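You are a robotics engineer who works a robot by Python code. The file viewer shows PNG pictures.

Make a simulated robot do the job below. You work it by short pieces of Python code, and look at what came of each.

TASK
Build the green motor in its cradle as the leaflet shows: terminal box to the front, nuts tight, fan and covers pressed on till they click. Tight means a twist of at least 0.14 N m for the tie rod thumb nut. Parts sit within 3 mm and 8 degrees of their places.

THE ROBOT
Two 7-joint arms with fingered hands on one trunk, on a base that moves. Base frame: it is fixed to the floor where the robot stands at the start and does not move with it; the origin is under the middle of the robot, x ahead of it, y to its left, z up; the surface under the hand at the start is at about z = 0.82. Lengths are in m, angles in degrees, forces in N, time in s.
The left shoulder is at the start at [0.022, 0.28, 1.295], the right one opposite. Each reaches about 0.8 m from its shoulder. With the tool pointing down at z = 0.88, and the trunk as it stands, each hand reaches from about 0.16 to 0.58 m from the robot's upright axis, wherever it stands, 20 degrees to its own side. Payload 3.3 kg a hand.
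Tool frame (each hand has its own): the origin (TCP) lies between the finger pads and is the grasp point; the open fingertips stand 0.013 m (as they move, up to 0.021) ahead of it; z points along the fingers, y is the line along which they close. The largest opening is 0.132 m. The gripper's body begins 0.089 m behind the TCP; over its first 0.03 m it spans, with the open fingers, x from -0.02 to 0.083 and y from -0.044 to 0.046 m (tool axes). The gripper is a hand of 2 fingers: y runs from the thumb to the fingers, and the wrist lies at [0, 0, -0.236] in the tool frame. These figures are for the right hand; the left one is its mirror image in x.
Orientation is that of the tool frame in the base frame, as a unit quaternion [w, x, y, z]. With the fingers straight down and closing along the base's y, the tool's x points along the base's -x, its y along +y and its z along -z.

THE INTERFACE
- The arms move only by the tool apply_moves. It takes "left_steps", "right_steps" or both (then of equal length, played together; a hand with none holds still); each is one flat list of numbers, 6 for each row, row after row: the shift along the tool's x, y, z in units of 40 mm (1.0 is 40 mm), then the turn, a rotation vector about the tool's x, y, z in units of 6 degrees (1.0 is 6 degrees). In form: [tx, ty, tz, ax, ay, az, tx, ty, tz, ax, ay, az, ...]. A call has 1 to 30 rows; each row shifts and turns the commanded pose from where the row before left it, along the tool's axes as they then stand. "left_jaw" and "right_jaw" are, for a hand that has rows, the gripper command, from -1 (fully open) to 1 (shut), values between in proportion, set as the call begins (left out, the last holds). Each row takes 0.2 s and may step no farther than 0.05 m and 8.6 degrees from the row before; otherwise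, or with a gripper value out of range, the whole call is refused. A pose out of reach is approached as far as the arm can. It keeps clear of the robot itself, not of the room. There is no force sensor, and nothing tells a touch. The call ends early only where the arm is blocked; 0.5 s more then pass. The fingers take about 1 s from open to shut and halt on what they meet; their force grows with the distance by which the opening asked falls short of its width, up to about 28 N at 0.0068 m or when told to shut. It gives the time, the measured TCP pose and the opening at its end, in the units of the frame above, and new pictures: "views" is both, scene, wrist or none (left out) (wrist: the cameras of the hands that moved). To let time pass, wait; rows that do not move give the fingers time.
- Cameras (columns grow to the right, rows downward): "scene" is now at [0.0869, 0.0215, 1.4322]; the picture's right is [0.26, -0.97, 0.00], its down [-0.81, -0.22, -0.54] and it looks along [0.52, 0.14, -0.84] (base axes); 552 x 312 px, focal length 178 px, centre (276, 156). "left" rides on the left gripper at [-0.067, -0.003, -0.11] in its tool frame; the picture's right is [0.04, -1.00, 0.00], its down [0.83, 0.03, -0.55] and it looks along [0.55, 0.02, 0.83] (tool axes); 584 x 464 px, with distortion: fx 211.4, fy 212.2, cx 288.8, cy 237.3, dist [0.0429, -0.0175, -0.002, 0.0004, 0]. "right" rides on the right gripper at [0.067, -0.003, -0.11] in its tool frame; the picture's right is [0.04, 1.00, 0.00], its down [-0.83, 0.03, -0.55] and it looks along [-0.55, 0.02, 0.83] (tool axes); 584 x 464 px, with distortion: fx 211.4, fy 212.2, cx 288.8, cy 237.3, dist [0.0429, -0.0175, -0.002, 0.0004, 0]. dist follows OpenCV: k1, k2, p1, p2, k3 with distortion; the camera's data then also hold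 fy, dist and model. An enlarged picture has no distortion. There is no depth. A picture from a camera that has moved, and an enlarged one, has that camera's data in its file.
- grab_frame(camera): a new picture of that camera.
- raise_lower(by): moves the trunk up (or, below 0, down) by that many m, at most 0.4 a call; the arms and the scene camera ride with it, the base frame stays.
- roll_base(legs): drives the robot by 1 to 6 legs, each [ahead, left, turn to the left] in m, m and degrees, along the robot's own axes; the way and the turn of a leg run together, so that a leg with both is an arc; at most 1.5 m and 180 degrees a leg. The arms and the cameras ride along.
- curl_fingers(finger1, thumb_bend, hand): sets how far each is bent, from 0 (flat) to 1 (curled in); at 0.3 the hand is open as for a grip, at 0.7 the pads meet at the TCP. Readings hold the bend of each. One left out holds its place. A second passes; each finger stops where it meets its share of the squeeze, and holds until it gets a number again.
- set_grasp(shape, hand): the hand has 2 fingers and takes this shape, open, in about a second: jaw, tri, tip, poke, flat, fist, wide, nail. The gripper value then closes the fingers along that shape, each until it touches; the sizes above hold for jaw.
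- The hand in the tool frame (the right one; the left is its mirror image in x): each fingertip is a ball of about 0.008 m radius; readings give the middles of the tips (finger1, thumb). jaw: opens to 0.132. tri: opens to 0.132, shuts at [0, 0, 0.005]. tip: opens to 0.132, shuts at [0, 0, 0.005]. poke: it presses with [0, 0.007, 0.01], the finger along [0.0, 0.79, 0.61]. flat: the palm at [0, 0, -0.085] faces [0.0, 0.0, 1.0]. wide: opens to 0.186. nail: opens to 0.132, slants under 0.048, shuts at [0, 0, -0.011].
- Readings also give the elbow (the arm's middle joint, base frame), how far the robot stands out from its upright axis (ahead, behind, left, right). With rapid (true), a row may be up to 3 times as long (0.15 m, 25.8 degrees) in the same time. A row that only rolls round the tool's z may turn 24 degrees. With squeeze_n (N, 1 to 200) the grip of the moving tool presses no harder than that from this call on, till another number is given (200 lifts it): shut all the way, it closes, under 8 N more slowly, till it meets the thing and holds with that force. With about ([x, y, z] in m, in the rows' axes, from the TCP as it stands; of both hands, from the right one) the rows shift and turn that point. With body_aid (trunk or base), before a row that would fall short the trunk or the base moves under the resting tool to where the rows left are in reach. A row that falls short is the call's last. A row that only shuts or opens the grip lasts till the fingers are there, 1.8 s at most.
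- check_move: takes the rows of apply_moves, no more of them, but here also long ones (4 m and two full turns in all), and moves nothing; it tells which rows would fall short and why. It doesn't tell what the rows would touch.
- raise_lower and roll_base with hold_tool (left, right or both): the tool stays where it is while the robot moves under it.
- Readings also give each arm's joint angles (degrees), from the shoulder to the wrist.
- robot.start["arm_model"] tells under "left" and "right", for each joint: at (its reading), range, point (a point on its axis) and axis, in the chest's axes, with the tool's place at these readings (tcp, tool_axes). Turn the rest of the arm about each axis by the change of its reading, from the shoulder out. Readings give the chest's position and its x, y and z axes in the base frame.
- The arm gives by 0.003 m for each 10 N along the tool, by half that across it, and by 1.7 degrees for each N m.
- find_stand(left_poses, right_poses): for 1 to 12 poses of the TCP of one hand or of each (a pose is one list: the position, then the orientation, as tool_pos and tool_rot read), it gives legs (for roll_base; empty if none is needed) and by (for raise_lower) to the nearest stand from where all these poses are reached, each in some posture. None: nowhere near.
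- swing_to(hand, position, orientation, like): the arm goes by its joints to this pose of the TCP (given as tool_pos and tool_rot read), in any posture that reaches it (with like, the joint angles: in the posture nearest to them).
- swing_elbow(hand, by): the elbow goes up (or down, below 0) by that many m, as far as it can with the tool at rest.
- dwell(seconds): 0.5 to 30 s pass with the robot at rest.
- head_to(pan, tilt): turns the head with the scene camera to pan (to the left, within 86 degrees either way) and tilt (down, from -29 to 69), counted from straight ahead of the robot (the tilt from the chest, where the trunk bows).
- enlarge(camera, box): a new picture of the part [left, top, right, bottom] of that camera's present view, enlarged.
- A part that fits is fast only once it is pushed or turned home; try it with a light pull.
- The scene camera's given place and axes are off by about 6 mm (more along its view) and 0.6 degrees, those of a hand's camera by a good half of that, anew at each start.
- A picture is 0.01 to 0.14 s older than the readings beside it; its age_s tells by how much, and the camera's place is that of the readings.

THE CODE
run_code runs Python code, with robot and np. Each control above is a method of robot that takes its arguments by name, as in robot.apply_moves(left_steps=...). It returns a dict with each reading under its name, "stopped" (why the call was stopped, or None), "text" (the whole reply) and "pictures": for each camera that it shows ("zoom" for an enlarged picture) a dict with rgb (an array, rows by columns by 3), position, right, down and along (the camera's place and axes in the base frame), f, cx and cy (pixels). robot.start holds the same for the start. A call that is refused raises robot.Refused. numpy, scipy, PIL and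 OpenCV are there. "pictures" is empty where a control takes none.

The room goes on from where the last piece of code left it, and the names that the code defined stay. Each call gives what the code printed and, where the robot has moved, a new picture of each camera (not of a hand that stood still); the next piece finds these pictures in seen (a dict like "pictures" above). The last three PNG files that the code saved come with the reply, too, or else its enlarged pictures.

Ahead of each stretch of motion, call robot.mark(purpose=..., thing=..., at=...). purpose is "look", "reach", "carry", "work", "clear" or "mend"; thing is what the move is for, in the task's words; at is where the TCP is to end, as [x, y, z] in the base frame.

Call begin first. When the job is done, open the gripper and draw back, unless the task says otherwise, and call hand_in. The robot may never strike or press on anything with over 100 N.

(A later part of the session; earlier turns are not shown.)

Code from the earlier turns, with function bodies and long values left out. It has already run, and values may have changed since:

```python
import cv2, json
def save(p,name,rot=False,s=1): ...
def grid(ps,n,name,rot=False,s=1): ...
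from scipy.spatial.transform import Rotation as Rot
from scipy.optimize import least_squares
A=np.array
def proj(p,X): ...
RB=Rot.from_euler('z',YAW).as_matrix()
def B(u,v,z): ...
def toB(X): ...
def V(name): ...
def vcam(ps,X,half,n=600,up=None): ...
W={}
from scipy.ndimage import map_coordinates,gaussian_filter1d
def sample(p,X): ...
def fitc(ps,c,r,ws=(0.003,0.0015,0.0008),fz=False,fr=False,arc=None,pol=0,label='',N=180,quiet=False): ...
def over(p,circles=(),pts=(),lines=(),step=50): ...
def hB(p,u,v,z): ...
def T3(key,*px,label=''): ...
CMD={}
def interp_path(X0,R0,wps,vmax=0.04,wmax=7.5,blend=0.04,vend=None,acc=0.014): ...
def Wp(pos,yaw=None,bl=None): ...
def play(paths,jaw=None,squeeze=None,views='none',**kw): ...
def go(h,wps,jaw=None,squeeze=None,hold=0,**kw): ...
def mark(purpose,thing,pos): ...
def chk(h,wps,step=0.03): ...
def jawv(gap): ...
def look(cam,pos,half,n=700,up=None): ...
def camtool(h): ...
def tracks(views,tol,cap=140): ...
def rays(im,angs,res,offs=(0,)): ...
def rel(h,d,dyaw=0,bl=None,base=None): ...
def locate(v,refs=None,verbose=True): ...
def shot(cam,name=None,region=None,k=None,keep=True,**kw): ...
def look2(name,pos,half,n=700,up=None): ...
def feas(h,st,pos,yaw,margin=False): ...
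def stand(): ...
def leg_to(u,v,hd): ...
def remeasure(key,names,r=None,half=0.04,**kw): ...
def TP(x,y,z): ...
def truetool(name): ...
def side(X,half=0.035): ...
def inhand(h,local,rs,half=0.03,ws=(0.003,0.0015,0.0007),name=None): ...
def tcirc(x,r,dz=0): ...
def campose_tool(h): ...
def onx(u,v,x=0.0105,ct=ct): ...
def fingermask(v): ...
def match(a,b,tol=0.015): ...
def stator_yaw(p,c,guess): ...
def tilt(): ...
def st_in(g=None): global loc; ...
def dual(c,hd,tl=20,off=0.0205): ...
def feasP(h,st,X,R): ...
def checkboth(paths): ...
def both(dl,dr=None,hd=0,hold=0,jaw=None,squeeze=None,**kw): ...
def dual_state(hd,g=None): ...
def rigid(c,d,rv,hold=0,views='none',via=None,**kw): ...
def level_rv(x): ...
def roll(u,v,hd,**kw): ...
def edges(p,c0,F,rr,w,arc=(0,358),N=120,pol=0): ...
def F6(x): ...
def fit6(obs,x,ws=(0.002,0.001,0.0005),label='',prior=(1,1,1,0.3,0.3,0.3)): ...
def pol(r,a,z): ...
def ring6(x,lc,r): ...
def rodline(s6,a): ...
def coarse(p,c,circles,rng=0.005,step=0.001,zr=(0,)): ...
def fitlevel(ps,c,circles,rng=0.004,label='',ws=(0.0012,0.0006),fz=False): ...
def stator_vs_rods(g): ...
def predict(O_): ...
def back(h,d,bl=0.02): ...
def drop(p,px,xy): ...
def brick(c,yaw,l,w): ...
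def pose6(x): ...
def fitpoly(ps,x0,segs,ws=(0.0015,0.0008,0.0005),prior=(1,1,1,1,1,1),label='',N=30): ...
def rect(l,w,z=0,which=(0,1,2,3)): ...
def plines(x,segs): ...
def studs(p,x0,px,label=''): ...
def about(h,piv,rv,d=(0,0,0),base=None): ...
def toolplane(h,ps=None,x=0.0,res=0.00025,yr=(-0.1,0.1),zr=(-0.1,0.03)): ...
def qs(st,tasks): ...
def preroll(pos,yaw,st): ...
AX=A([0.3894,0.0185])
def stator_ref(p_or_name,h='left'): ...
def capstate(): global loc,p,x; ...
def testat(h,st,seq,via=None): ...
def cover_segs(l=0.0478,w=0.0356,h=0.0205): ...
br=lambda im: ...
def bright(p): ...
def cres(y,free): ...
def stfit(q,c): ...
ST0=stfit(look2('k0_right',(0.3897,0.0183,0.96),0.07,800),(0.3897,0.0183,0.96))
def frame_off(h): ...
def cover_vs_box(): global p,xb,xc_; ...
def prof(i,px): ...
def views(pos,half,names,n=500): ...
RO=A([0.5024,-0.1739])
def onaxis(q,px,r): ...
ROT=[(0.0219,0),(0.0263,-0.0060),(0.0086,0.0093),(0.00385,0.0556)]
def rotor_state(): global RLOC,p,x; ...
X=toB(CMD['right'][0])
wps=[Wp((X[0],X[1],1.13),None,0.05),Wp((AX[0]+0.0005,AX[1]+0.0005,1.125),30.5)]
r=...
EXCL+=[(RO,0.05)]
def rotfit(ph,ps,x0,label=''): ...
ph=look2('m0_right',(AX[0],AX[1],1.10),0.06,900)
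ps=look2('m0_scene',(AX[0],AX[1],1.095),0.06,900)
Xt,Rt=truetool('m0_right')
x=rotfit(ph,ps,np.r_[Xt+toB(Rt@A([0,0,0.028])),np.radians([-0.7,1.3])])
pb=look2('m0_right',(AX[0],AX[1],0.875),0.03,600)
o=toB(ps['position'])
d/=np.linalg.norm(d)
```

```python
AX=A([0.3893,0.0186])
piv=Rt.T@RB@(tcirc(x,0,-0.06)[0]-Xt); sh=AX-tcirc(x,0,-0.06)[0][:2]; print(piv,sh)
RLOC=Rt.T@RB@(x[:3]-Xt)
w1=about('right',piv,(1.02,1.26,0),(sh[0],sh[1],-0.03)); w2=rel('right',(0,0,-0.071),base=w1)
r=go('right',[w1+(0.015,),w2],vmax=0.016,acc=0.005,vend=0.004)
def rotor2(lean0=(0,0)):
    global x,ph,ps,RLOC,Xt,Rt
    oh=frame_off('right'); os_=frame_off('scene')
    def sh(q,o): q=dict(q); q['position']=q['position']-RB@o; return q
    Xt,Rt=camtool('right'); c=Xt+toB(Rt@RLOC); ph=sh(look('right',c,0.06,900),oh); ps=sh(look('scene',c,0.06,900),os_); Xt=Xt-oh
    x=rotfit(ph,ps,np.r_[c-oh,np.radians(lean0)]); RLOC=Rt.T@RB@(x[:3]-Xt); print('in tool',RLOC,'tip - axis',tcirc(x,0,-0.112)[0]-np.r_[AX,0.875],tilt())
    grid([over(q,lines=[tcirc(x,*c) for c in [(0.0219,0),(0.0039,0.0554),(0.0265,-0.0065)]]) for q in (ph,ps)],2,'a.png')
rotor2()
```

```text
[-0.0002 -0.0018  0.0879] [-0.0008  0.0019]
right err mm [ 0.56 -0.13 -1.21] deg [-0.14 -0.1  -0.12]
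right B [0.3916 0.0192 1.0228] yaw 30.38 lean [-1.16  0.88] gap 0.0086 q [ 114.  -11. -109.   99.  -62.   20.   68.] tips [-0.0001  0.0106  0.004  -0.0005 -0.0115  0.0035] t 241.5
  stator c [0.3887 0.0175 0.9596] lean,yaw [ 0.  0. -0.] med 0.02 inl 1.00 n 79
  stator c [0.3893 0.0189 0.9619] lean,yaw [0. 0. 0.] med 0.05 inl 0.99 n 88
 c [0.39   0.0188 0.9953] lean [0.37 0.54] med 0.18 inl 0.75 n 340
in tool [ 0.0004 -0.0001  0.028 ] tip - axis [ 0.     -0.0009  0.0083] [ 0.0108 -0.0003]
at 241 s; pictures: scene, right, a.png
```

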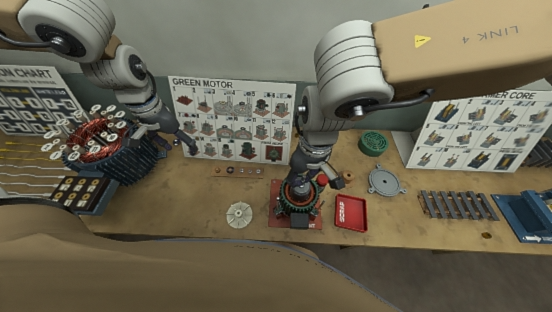

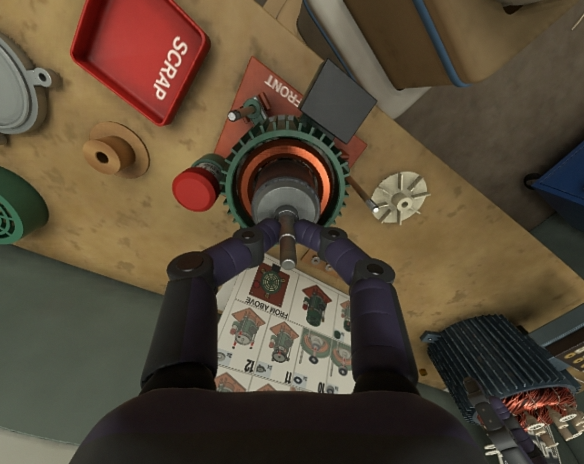

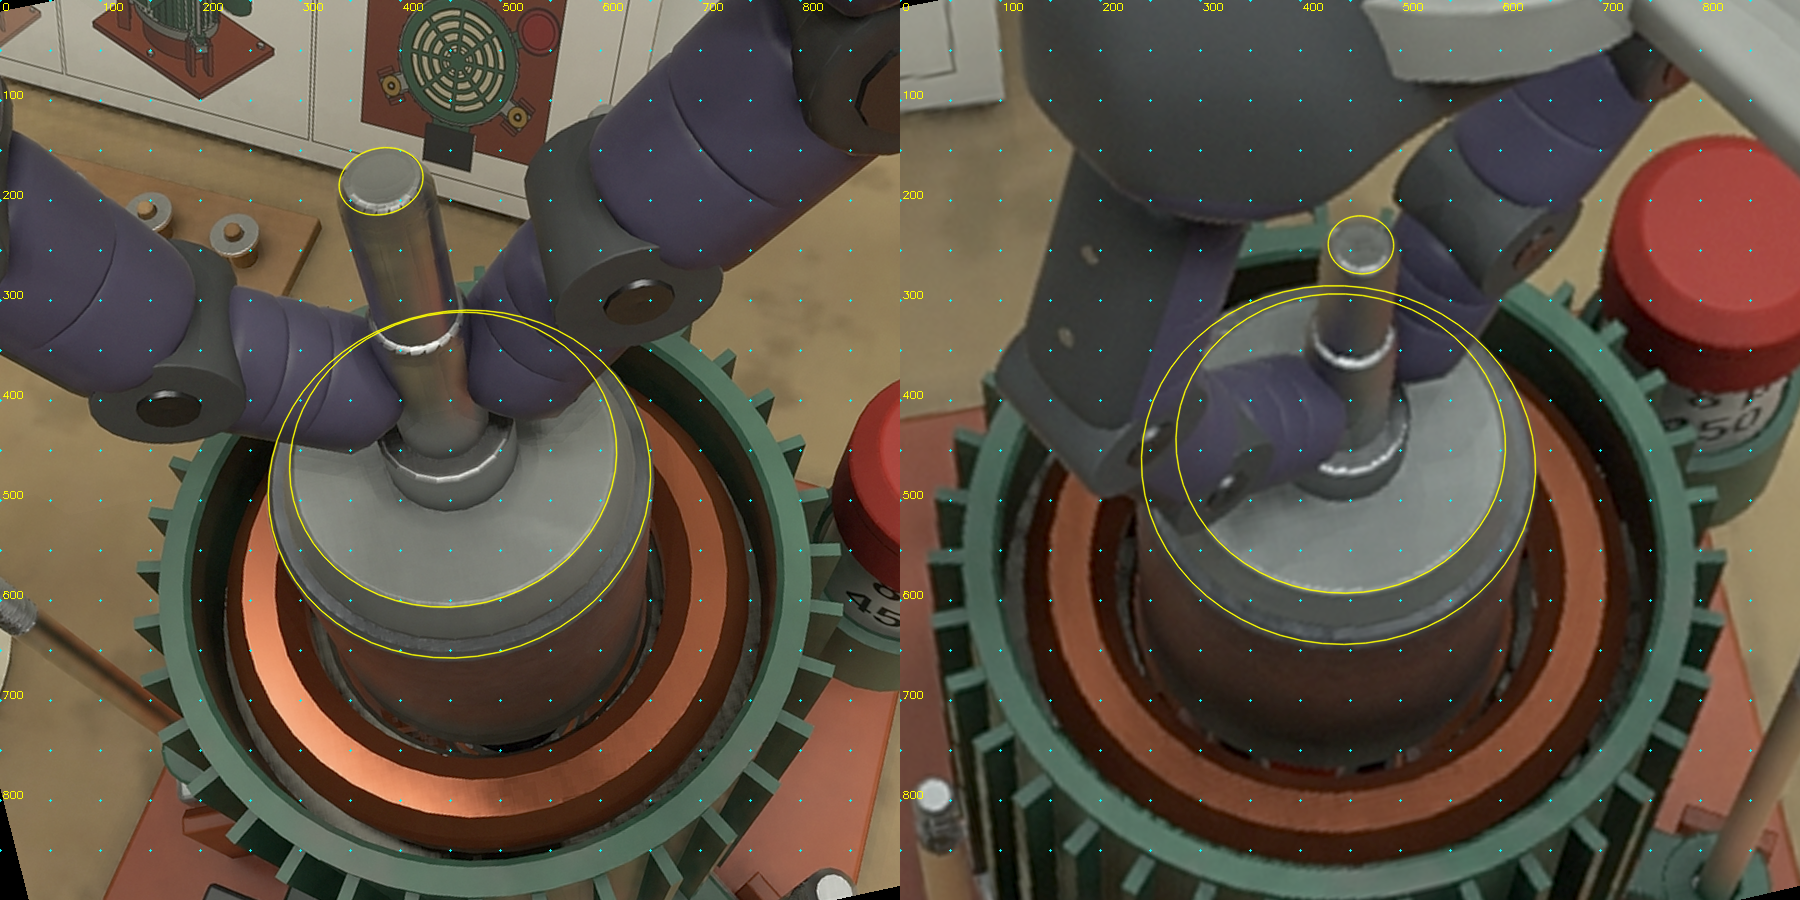

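```python
r=go('right',[rel('right',(-0.0002,0.0005,-0.004),bl=0.002),rel('right',(-0.0002,0.0005,-0.020))],vmax=0.005,acc=0.003)
rotor2((0.3,0.4))
```

```text
right err mm [-1.87 -1.17 -1.81] deg [-0.14 -0.1  -0.12]
right B [0.389  0.0186 1.0022] yaw 30.38 lean [-1.16  0.88] gap 0.0086 q [ 111.  -11. -110.   99.  -62.   17.   68.] tips [-0.0001  0.0106  0.004  -0.0005 -0.0115  0.0035] t 242.8
  stator c [0.3903 0.019  0.9603] lean,yaw [ 0.  0. -0.] med 0.02 inl 0.96 n 77
  stator c [0.3892 0.0189 0.9609] lean,yaw [0. 0. 0.] med 0.04 inl 0.99 n 86
 c [0.388  0.0195 0.9758] lean [0.39 0.35] med 0.15 inl 0.72 n 348
in tool [ 0.0004 -0.      0.0275] tip - axis [-0.002   0.0002 -0.0112] [ 0.0107 -0.0003]
at 243 s; pictures: scene, right, a.png
```

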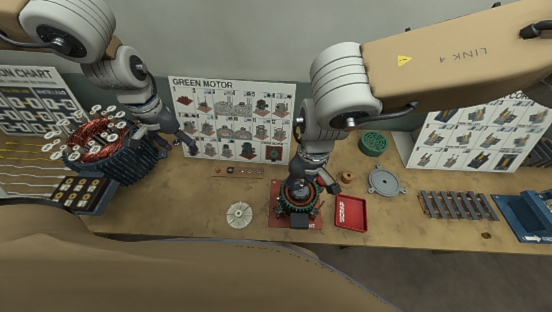

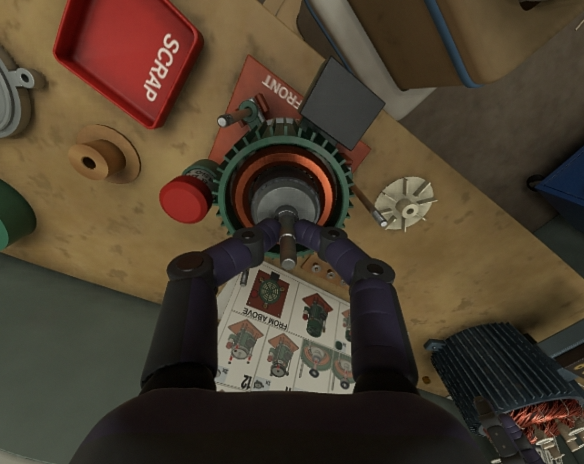

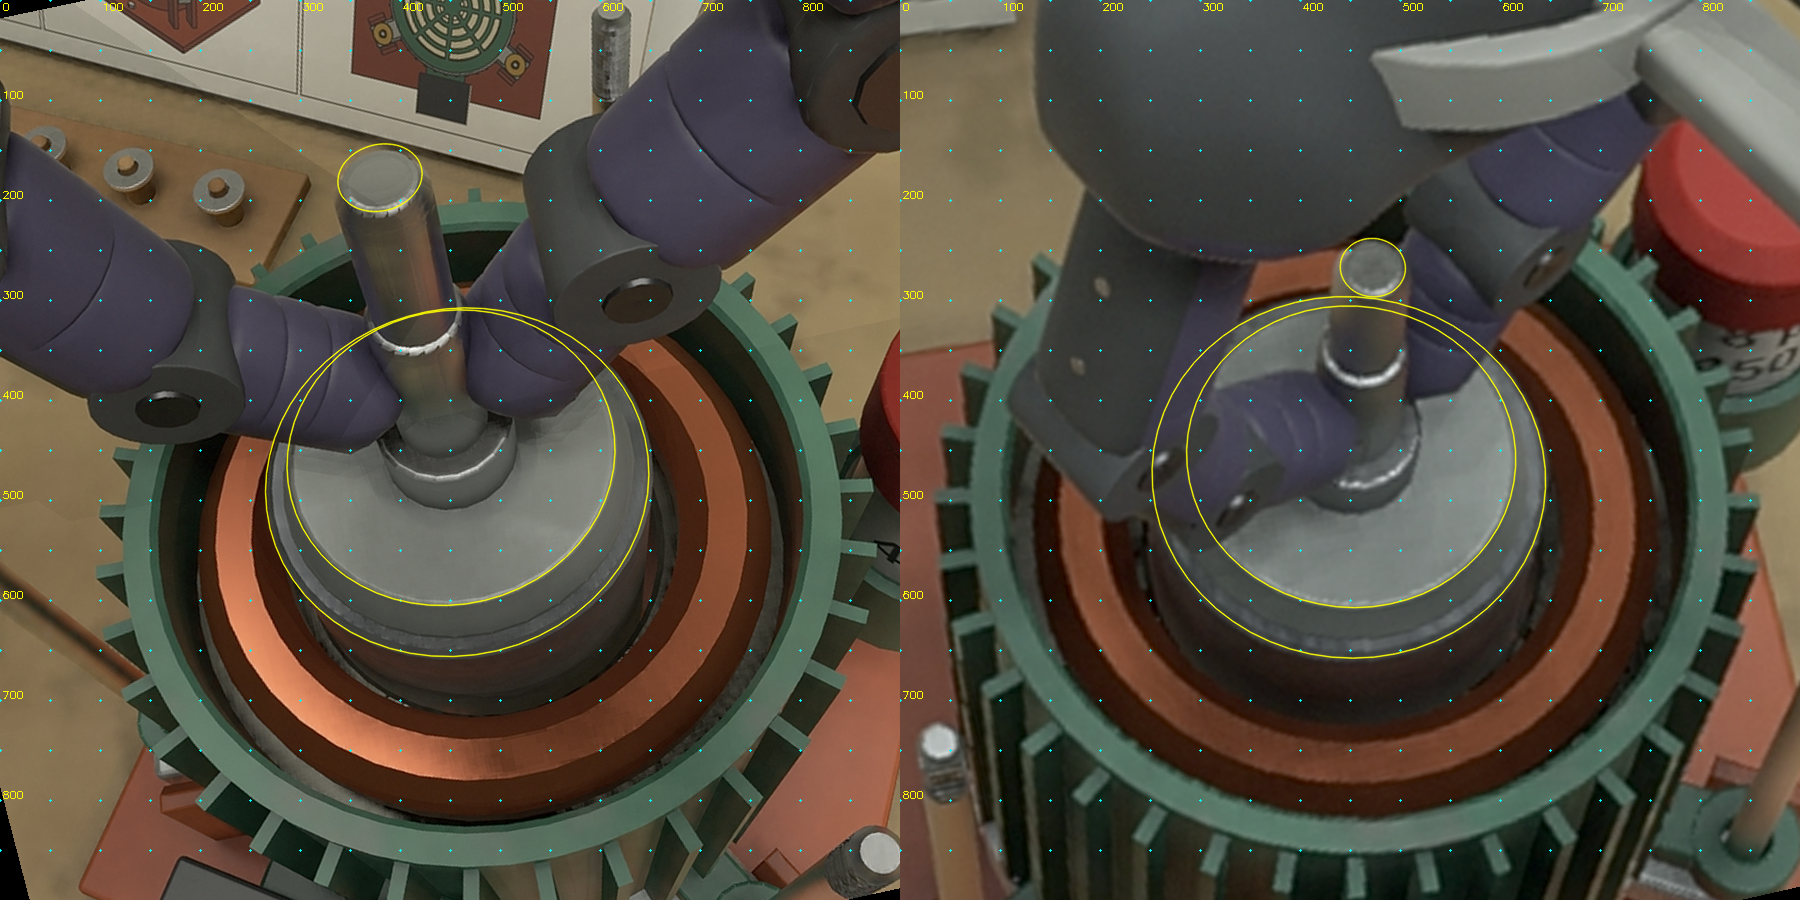

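```python
r=go('right',[rel('right',(0.0011,-0.0006,-0.004),bl=0.002),rel('right',(0.0011,-0.0006,-0.031))],vmax=0.006,acc=0.003,vend=0.002,hold=1)
rotor2((0.2,0.2))
```

```text
right err mm [-1.51 -0.14  1.59] deg [-0.04  0.03 -0.12]
right B [0.3904 0.019  0.9746] yaw 30.38 lean [-1.29  0.98] gap 0.0079 q [ 107.  -13. -114.   96.  -60.   14.   67.] tips [ 0.0005  0.0094  0.0036 -0.0005 -0.0115  0.0035] t 244.5
  stator c [0.3887 0.0184 0.9596] lean,yaw [0. 0. 0.] med 0.02 inl 0.98 n 81
  stator c [0.3891 0.0189 0.9612] lean,yaw [-0.  0.  0.] med 0.04 inl 0.99 n 82
 c [0.3904 0.0192 0.9464] lean [0.65 0.07] med 0.18 inl 0.72 n 348
in tool [ 0.0003 -0.0003  0.028 ] tip - axis [-0.0002  0.0004 -0.0406] [ 0.0105 -0.0003]
at 245 s; pictures: scene, right, a.png
```

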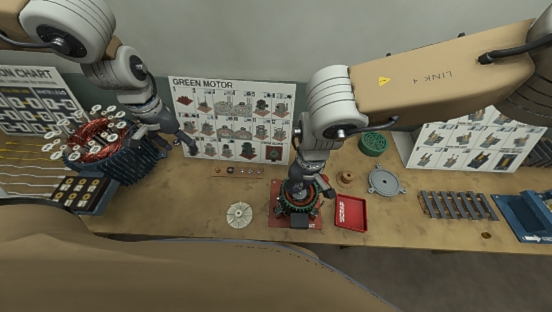

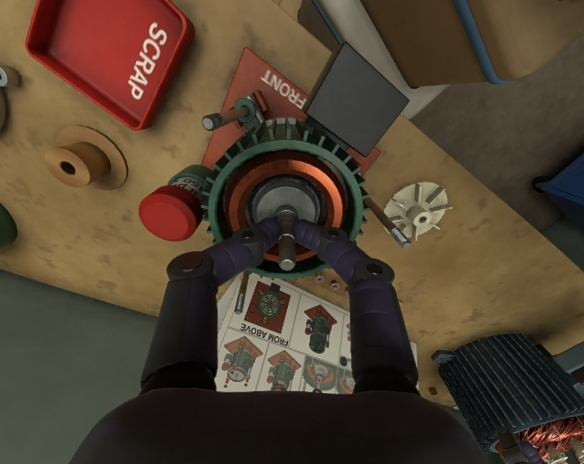

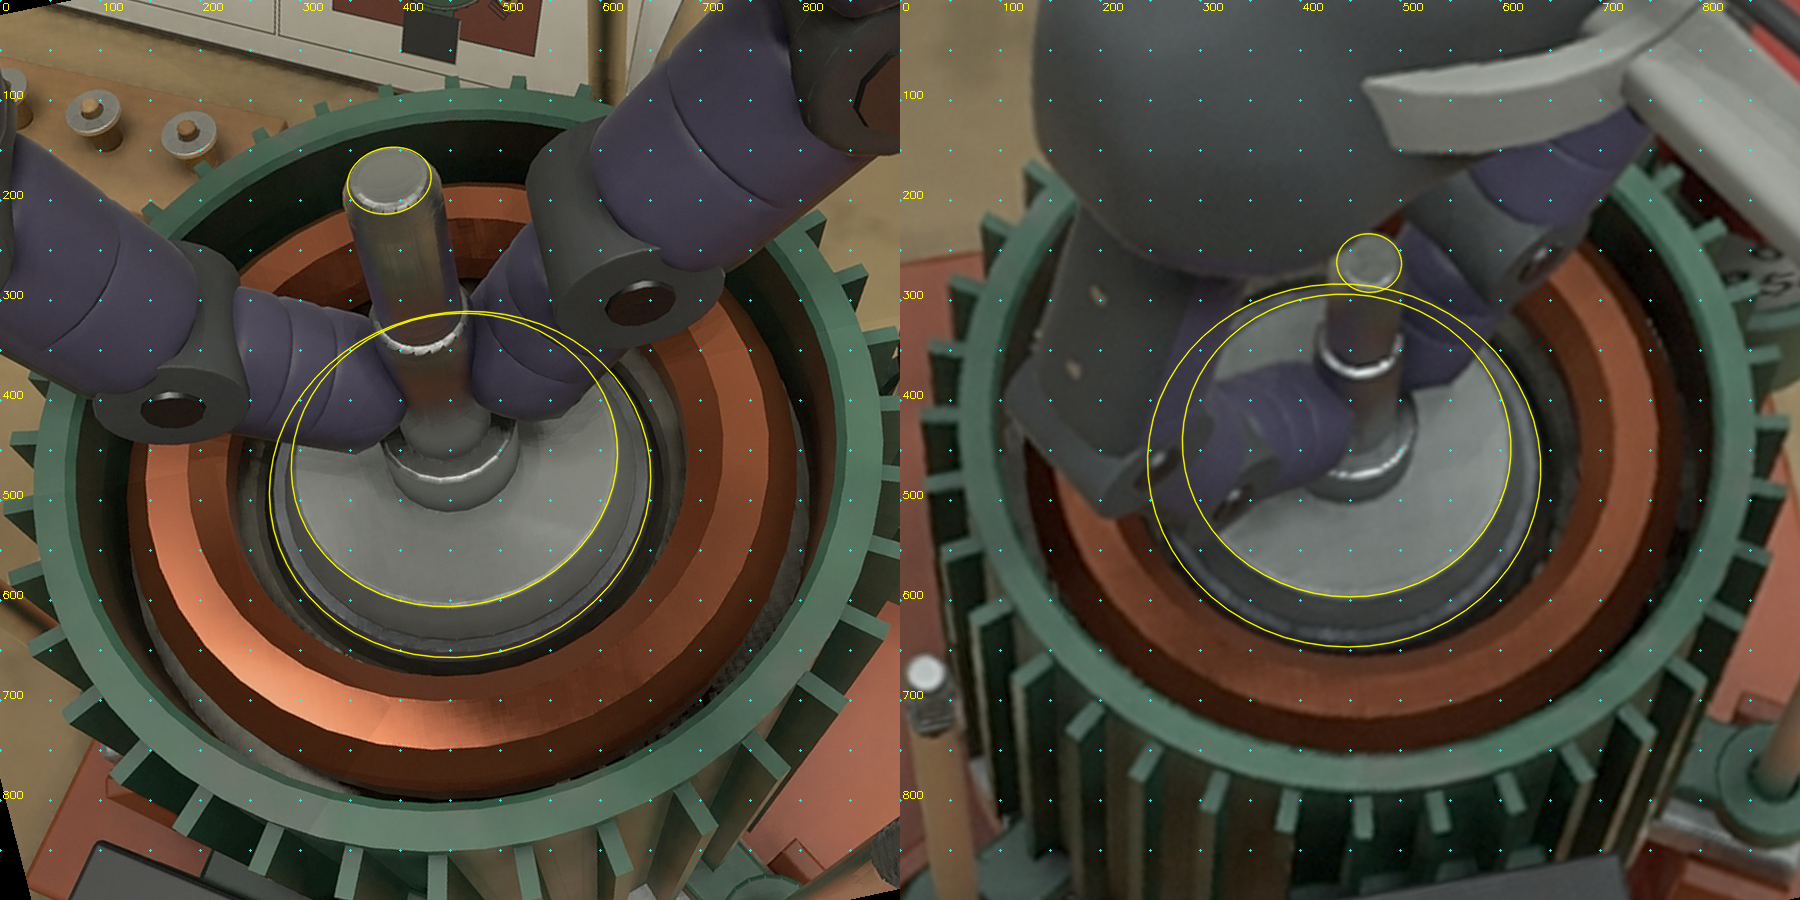

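```python
mark('clear','rotor',(AX[0],AX[1],1.04))
r=play({'right':[rel('right',(-0.0003,0,-0.001))]*3},jaw={'right':jawv(0.036)})
rotor2((0.3,0.1))
W['fb']=[vcam(V(k),B(0.635,0.52,0.825),0.09,600,up=A([0,0,1.])+0.3*RB[:,0]) for k in ('k0_left','k0_scene','d0_right','f0_left','f1_left','k0_right')]
grid([over(k) for k in W['fb']],3,'b.png')
```

```text
right err mm [-1.76  0.11 -2.21] deg [-0.04  0.03 -0.12]
right B [0.3899 0.0193 0.9698] yaw 30.38 lean [-1.29  0.98] gap 0.0384 q [ 106.  -13. -114.   96.  -60.   14.   67.] tips [ 0.0002  0.0259  0.0059 -0.0006 -0.0277  0.0038] t 245.5
  stator c [0.39   0.0191 0.9604] lean,yaw [ 0.  0. -0.] med 0.02 inl 0.97 n 74
  stator c [0.3892 0.0189 0.9612] lean,yaw [-0.  0. -0.] med 0.03 inl 0.99 n 73
 c [0.3894 0.0189 0.9461] lean [0.32 0.06] med 0.13 inl 0.73 n 347
in tool [ 0.0011 -0.      0.0253] tip - axis [-0.0005  0.0002 -0.0409] [ 0.0102 -0.0002]
at 246 s; pictures: scene, right, a.png, b.png
```

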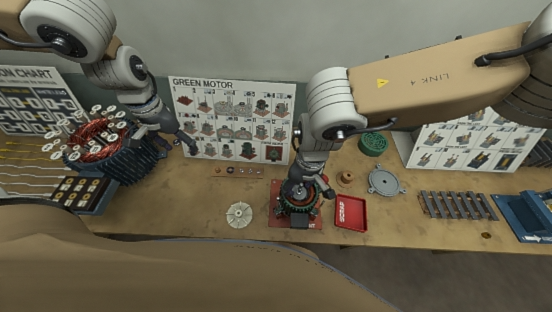

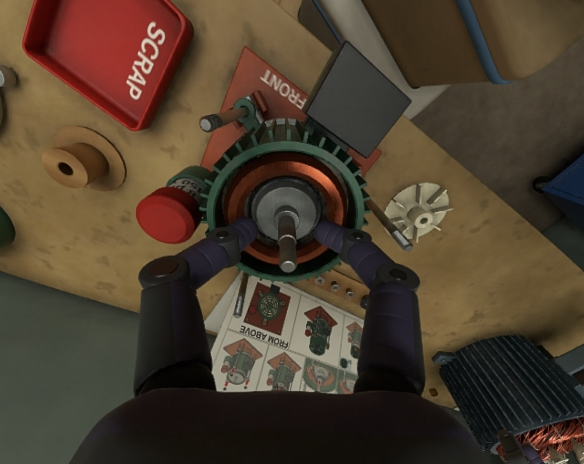

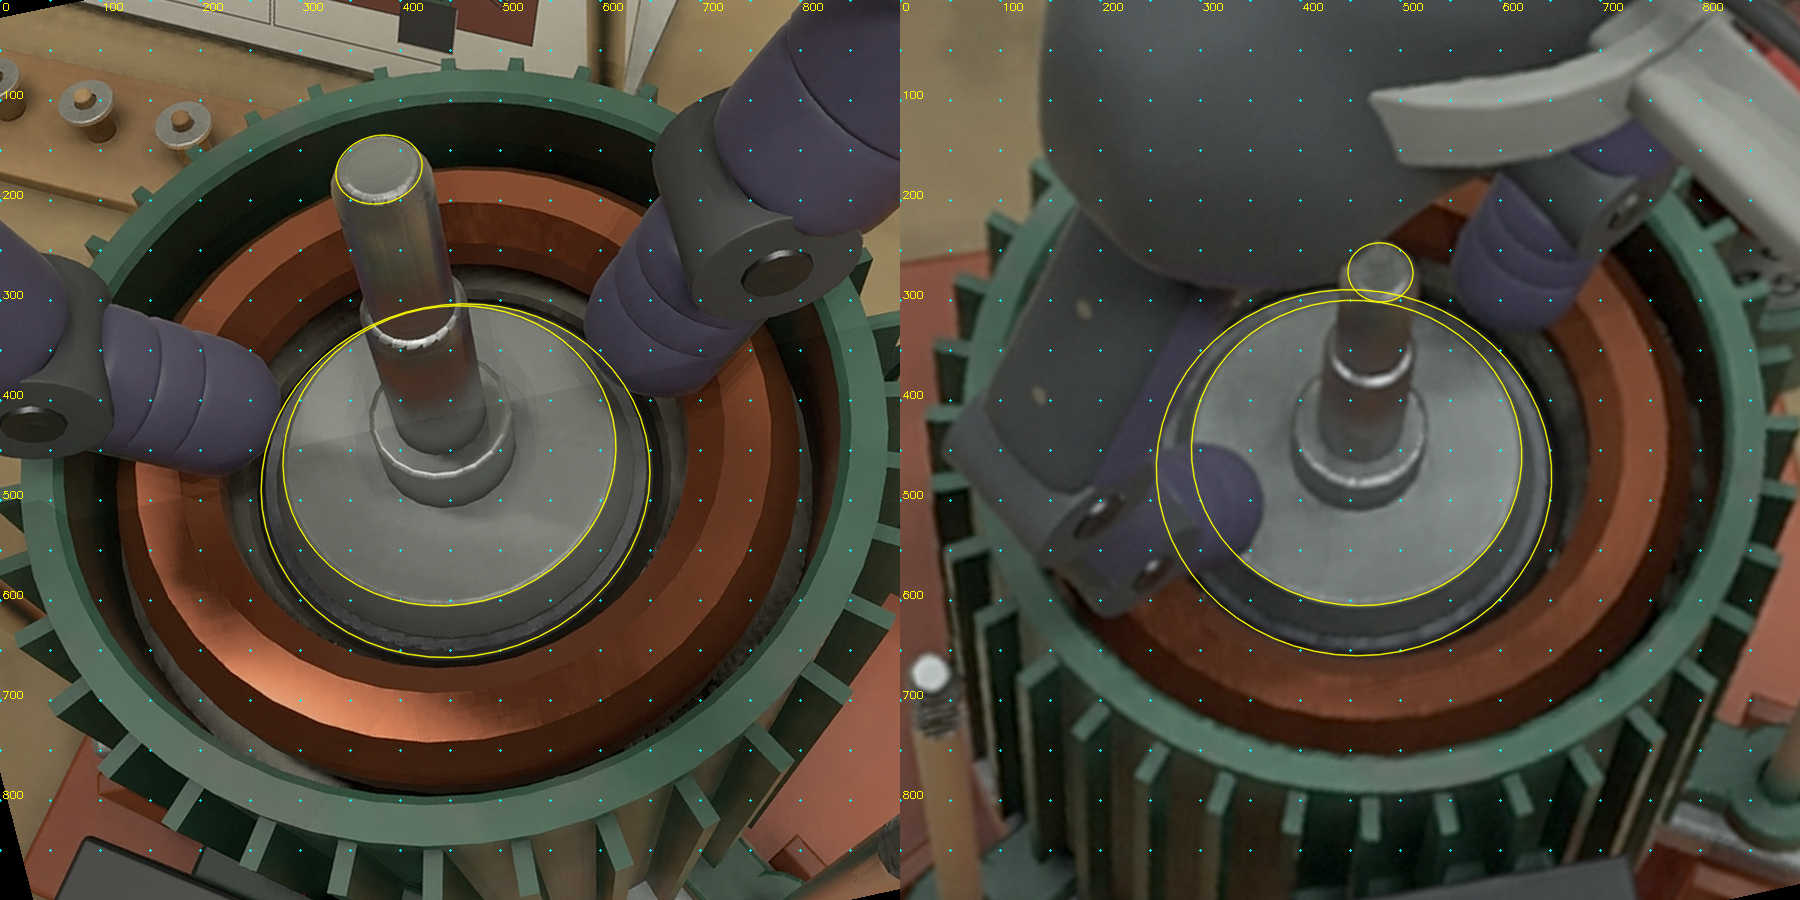

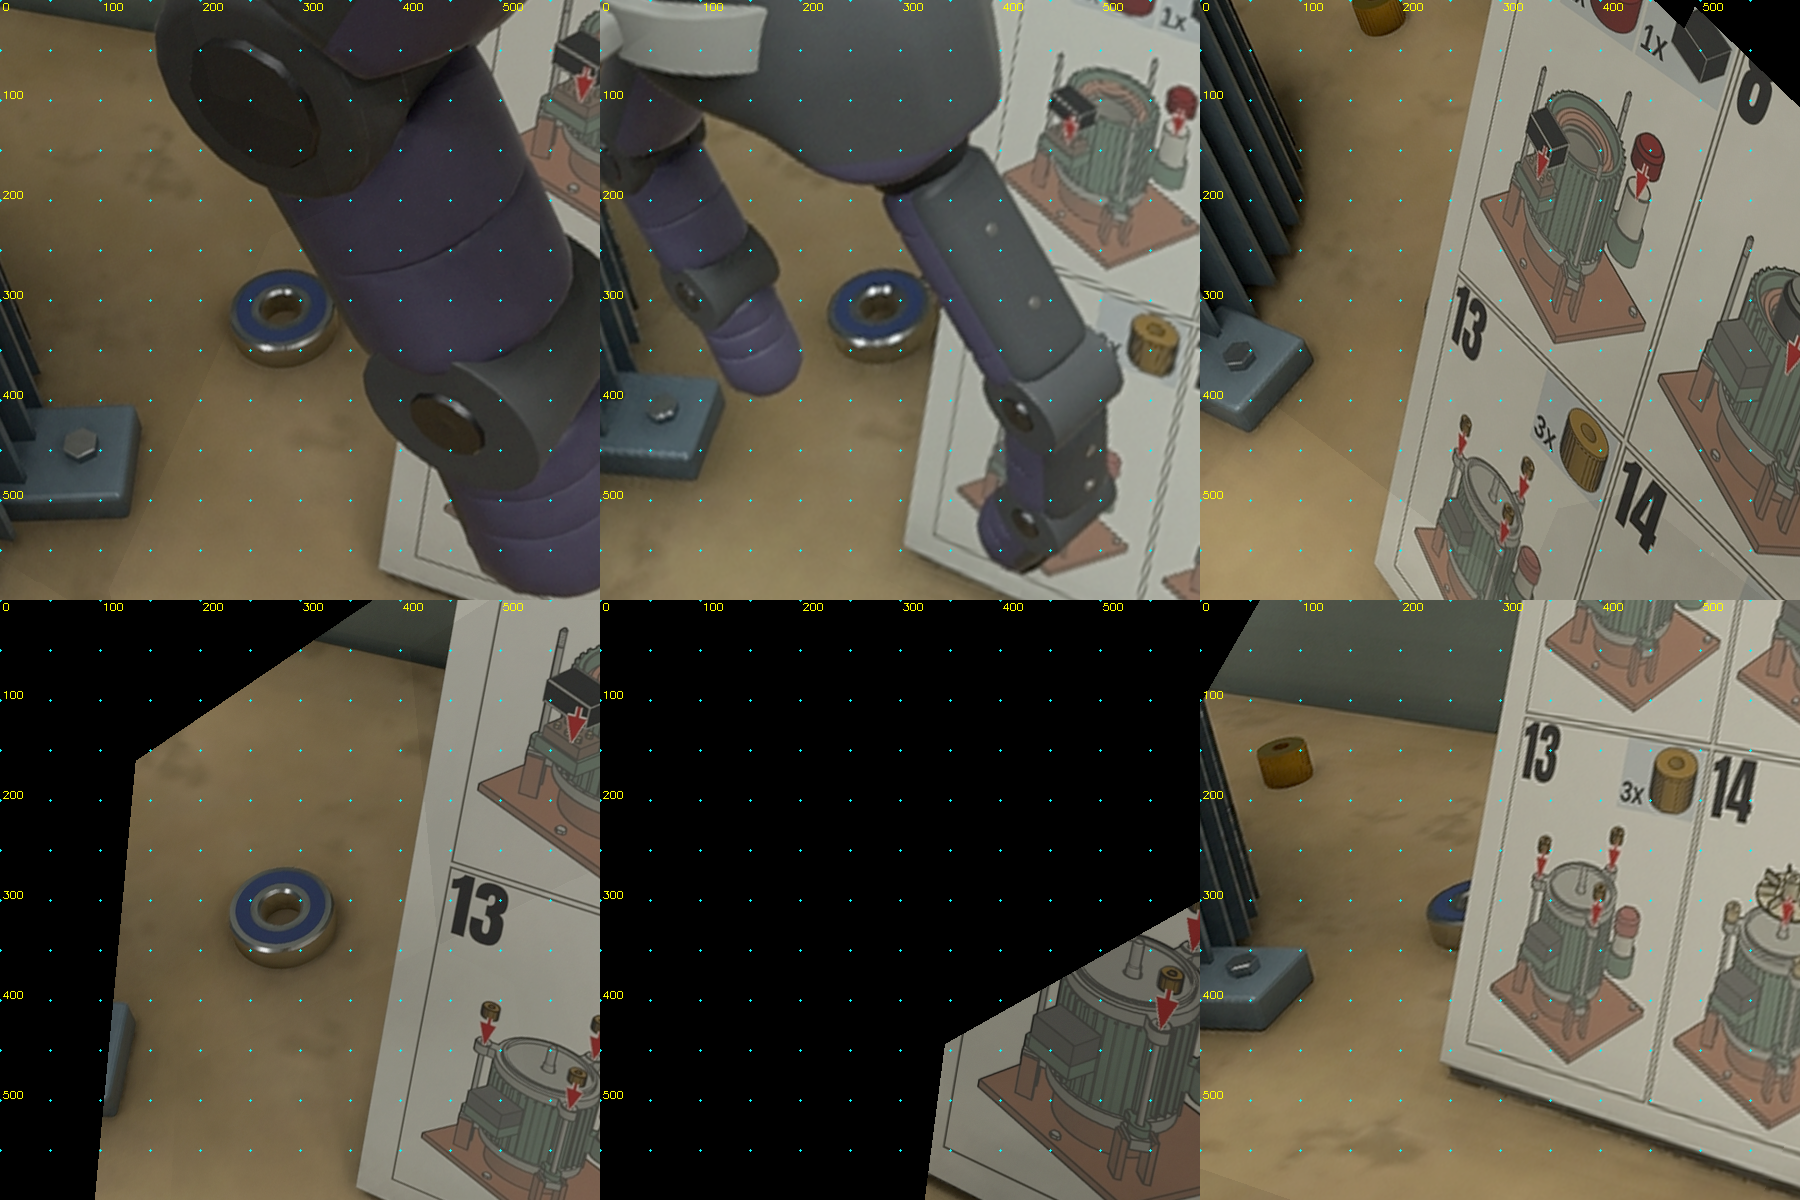

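```python
b=T3('fb',(283,305),(880,302),None,(283,907),label='bearing')
ps=[vcam(V(k),B(*b),0.025,500) for k in ('k0_left','k0_scene','f0_left')]
xf=fitc(ps,b,0.0134,fr=True,ws=(0.0015,0.0007),label='bearing'); FB=xf[:3]
lc=T3('fb',(380,567),(904,541),(1375,561),(357,1188),None,(1440,1061),label='leaflet corner')
l2=T3('fb',None,None,(1459,272),(451,865),None,(1525,715),label='panel corner')
ft=T3('fb',(81,441),(663,408),(1238,354),None,None,(1243,963),label='foot bolt')
nt=T3('fb',None,None,(1378,2),None,None,(1283,747),label='nut')
W['bm']=[vcam(V(k),B(0.56,0.66,0.92),0.22,800,up=A([0,0,1.])) for k in ('k0_left','k0_scene','d0_right','g1_scene','k0_right','m0_right')]
grid([over(k) for k in W['bm']],3,'b.png',s=0.8)
```

```text
bearing [0.6281 0.5217 0.8296] [0.26 0.17 0.3 ]
bearing c [0.6264 0.5211 0.8318] dia 0.0268 med 0.14 inl 0.73 n 425
leaflet corner [0.5586 0.465  0.824 ] [0.12 0.68 0.27 0.58 0.36]
panel corner [0.605  0.4549 0.905 ] [0.03 0.03 0.03]
foot bolt [0.5629 0.5537 0.8328] [0.71 0.52 0.39 0.27]
nut [0.6864 0.6849 0.832 ] [0.83 0.83]
at 246 s; pictures: b.png
```

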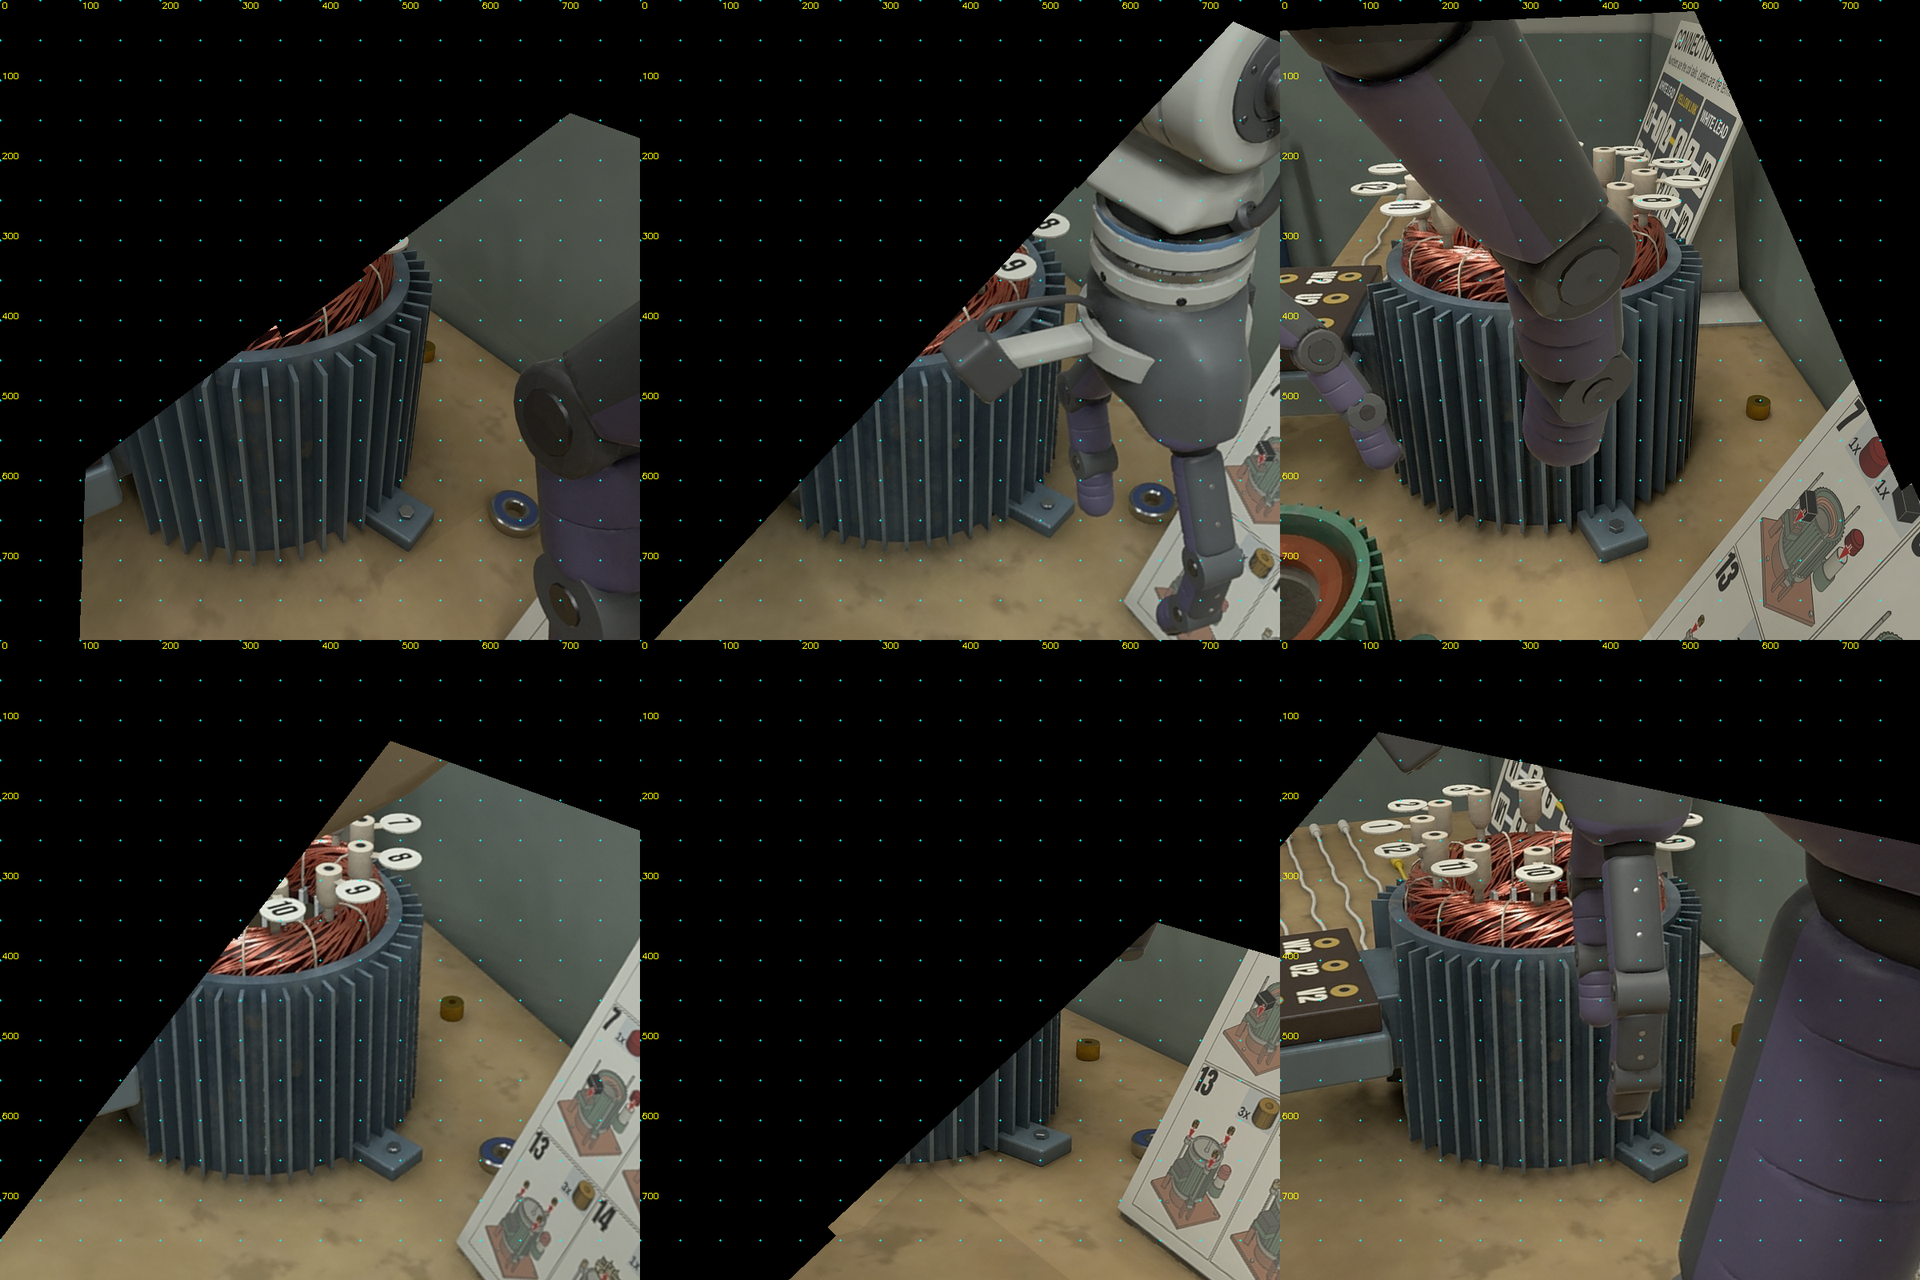

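```python
xf=fitc(ps,A([0.6295,0.5222,0.8282]),0.0134,fr=True,fz=True,ws=(0.001,0.0006),label='bearing'); FB=xf[:3]
T3('bm',None,(1265,331),None,(446,1114),label='tag9'); T3('bm',None,(1312,281),(2070,251),(501,1072),label='tag8'); T3('bm',None,None,None,(354,1136),None,(1924,1090),label='tag10'); T3('bm',None,None,(2110,226),(501,1027),label='tag7')
T3('bm',None,None,(2198,502),(565,1255),(1360,1303),label='nut')
q=W['bm'][2]
P=A([hB(q,*px,0.818) for px in [(185,620),(230,650),(290,666),(345,668),(470,632),(512,590)]])
s=least_squares(lambda y:np.hypot(P[:,0]-y[0],P[:,1]-y[1])-y[2],[0.53,0.67,0.1]); print('big motor',s.x,s.fun); BM=s.x
o=toB(q['position']); d=BM[:2]-o[:2]; d/=np.linalg.norm(d); print('top',drop(q,(300,392),BM[:2]-BM[2]*d))
def toolplane_v(name,h,x=0.0,res=0.00025,yr=(-0.1,0.1),zr=(-0.1,0.03)):
    X,R=truetool(name); X=B(*X); ps=V(name)
    ys=np.arange(*yr,res); zs=np.arange(*zr,res); Y,Z=np.meshgrid(ys,zs); P=X+np.stack([np.full(Y.size,x),Y.ravel(),Z.ravel()],1)@R.T
    out=np.zeros(Y.shape+(3,),np.uint8)
    for q in ps:
        uv=proj(q,P).astype(np.float32).reshape(Y.shape+(2,)); hh,w=q['rgb'].shape[:2]; m=(uv[...,0]>1)&(uv[...,0]<w-1)&(uv[...,1]>1)&(uv[...,1]<hh-1)
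        out[m]=cv2.remap(q['rgb'],uv[...,0]-.5,uv[...,1]-.5,cv2.INTER_CUBIC)[m]
    out=(255*(out/255.)**0.7).astype(np.uint8)
    for y in np.arange(-0.1,0.101,0.01):
        i=int((y-yr[0])/res); cv2.line(out,(i,0),(i,out.shape[0]),(0,255,255) if abs(round(y*100))%5==0 else (0,120,120),1)
    for z in np.arange(-0.1,0.031,0.01):
        i=int((z-zr[0])/res); cv2.line(out,(0,i),(out.shape[1],i),(0,255,255) if abs(round(z*100))%5==0 else (0,120,120),1)
    return out
grid([toolplane_v(k,'left',x=-0.009) for k in ('f1_left','f2_left','b0_left','f0_left')],2,'a.png')
```

```text
bearing c [0.6285 0.5228 0.8282] dia 0.0268 med 0.10 inl 0.85 n 471
tag9 [0.547  0.582  1.0158] [0.35 0.35]
tag8 [0.5872 0.6003 1.0204] [0.34 0.55 0.35]
tag10 [0.4944 0.5755 1.0195] [0.17 0.17]
tag7 [0.6139 0.649  1.0186] [0.06 0.06]
nut [0.6865 0.6877 0.8317] [0.48 0.6  0.21]
big motor [0.5261 0.671  0.1067] [-0.0002  0.0002  0.0002 -0.0002 -0.0001  0.0001]
top [0.5107 0.5635 0.9704]
at 246 s; pictures: a.png
```

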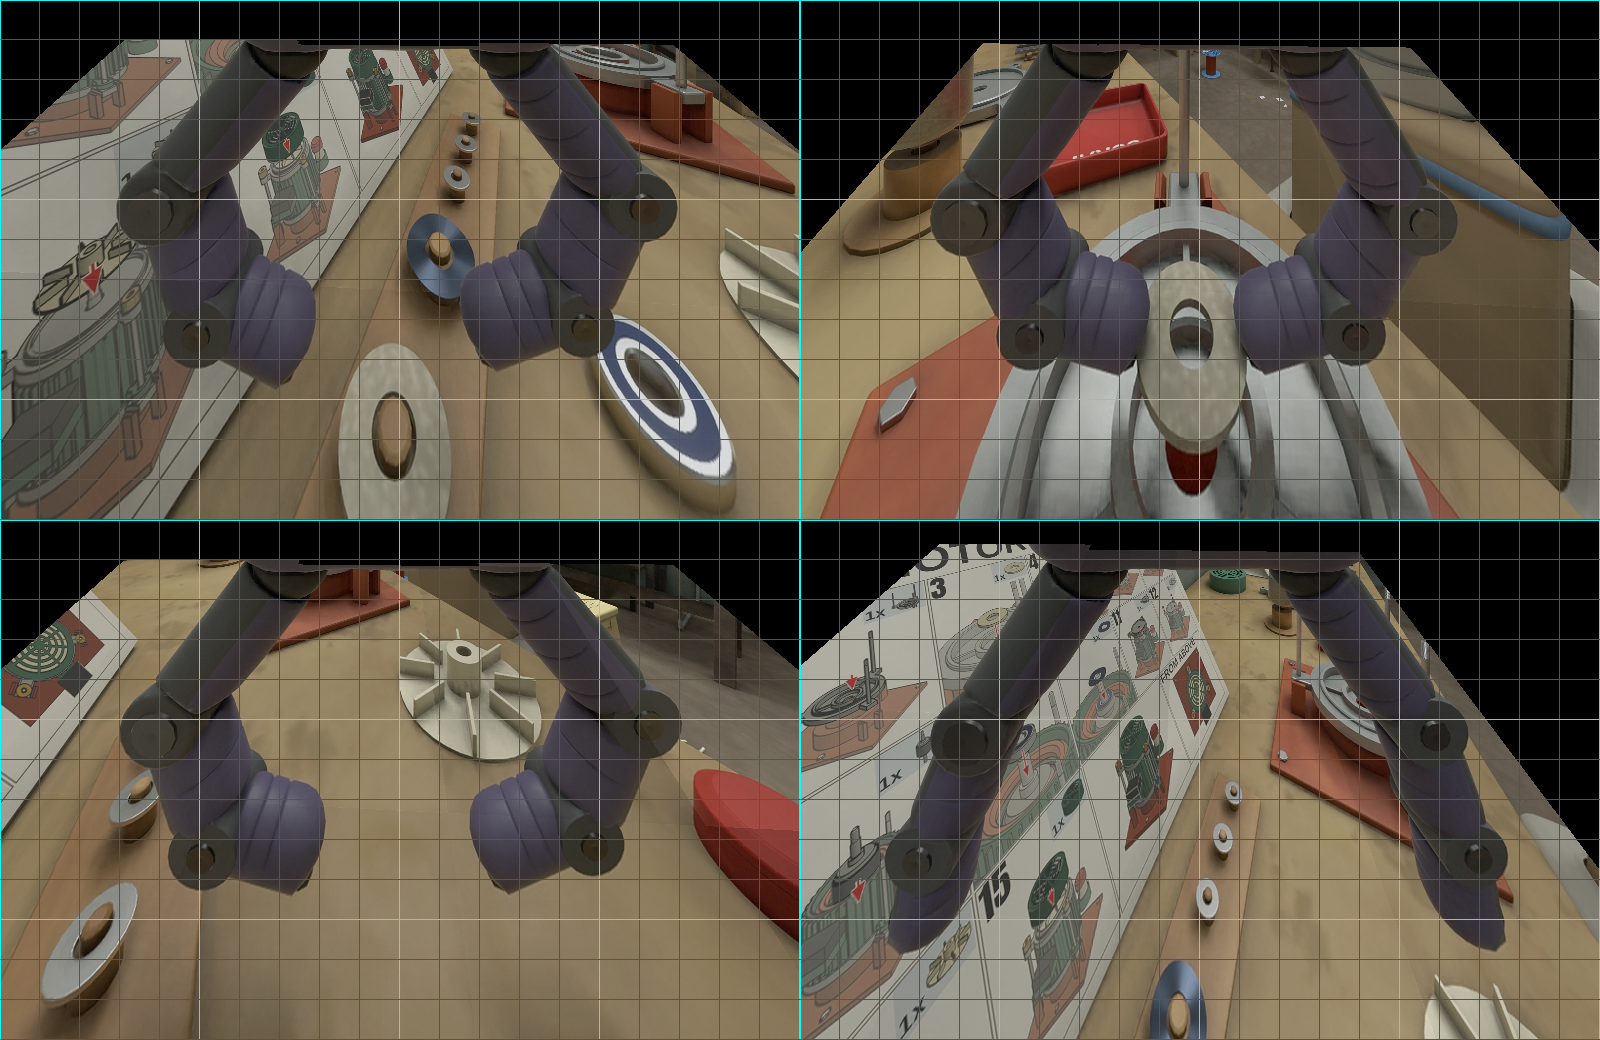

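```python
W['us']=[vcam(V(k),B(0.5,-0.315,0.83),0.09,600) for k in ('e1_right','p0_right','g2_left','m0_right','k0_right','g0_right')]
grid([over(k) for k in W['us']],3,'b.png')
pL=interp_path(*CMD['left'],[Wp((0.55,0.47,1.075),105,0.04),Wp((FB[0],FB[1],1.07),72,0.015),Wp((FB[0],FB[1],1.035),72)],wmax=8.3)
pR=interp_path(*CMD['right'],[rel('right',(0,0,0.075),bl=0.02),Wp((0.47,-0.2,1.045),30,0.05),Wp((0.495,-0.315,0.97),30)])
print(len(pL),len(pR)); ok=checkboth({'left':pL,'right':pR})
r=chk('left',[Wp((0.55,0.47,1.075),105,0.04),Wp((FB[0],FB[1],1.07),72,0.015),Wp((FB[0],FB[1],0.818),72)])
```

```text
15 14
every row is in reach
25 rows: every row is in reach
at 246 s; pictures: scene, b.png
```

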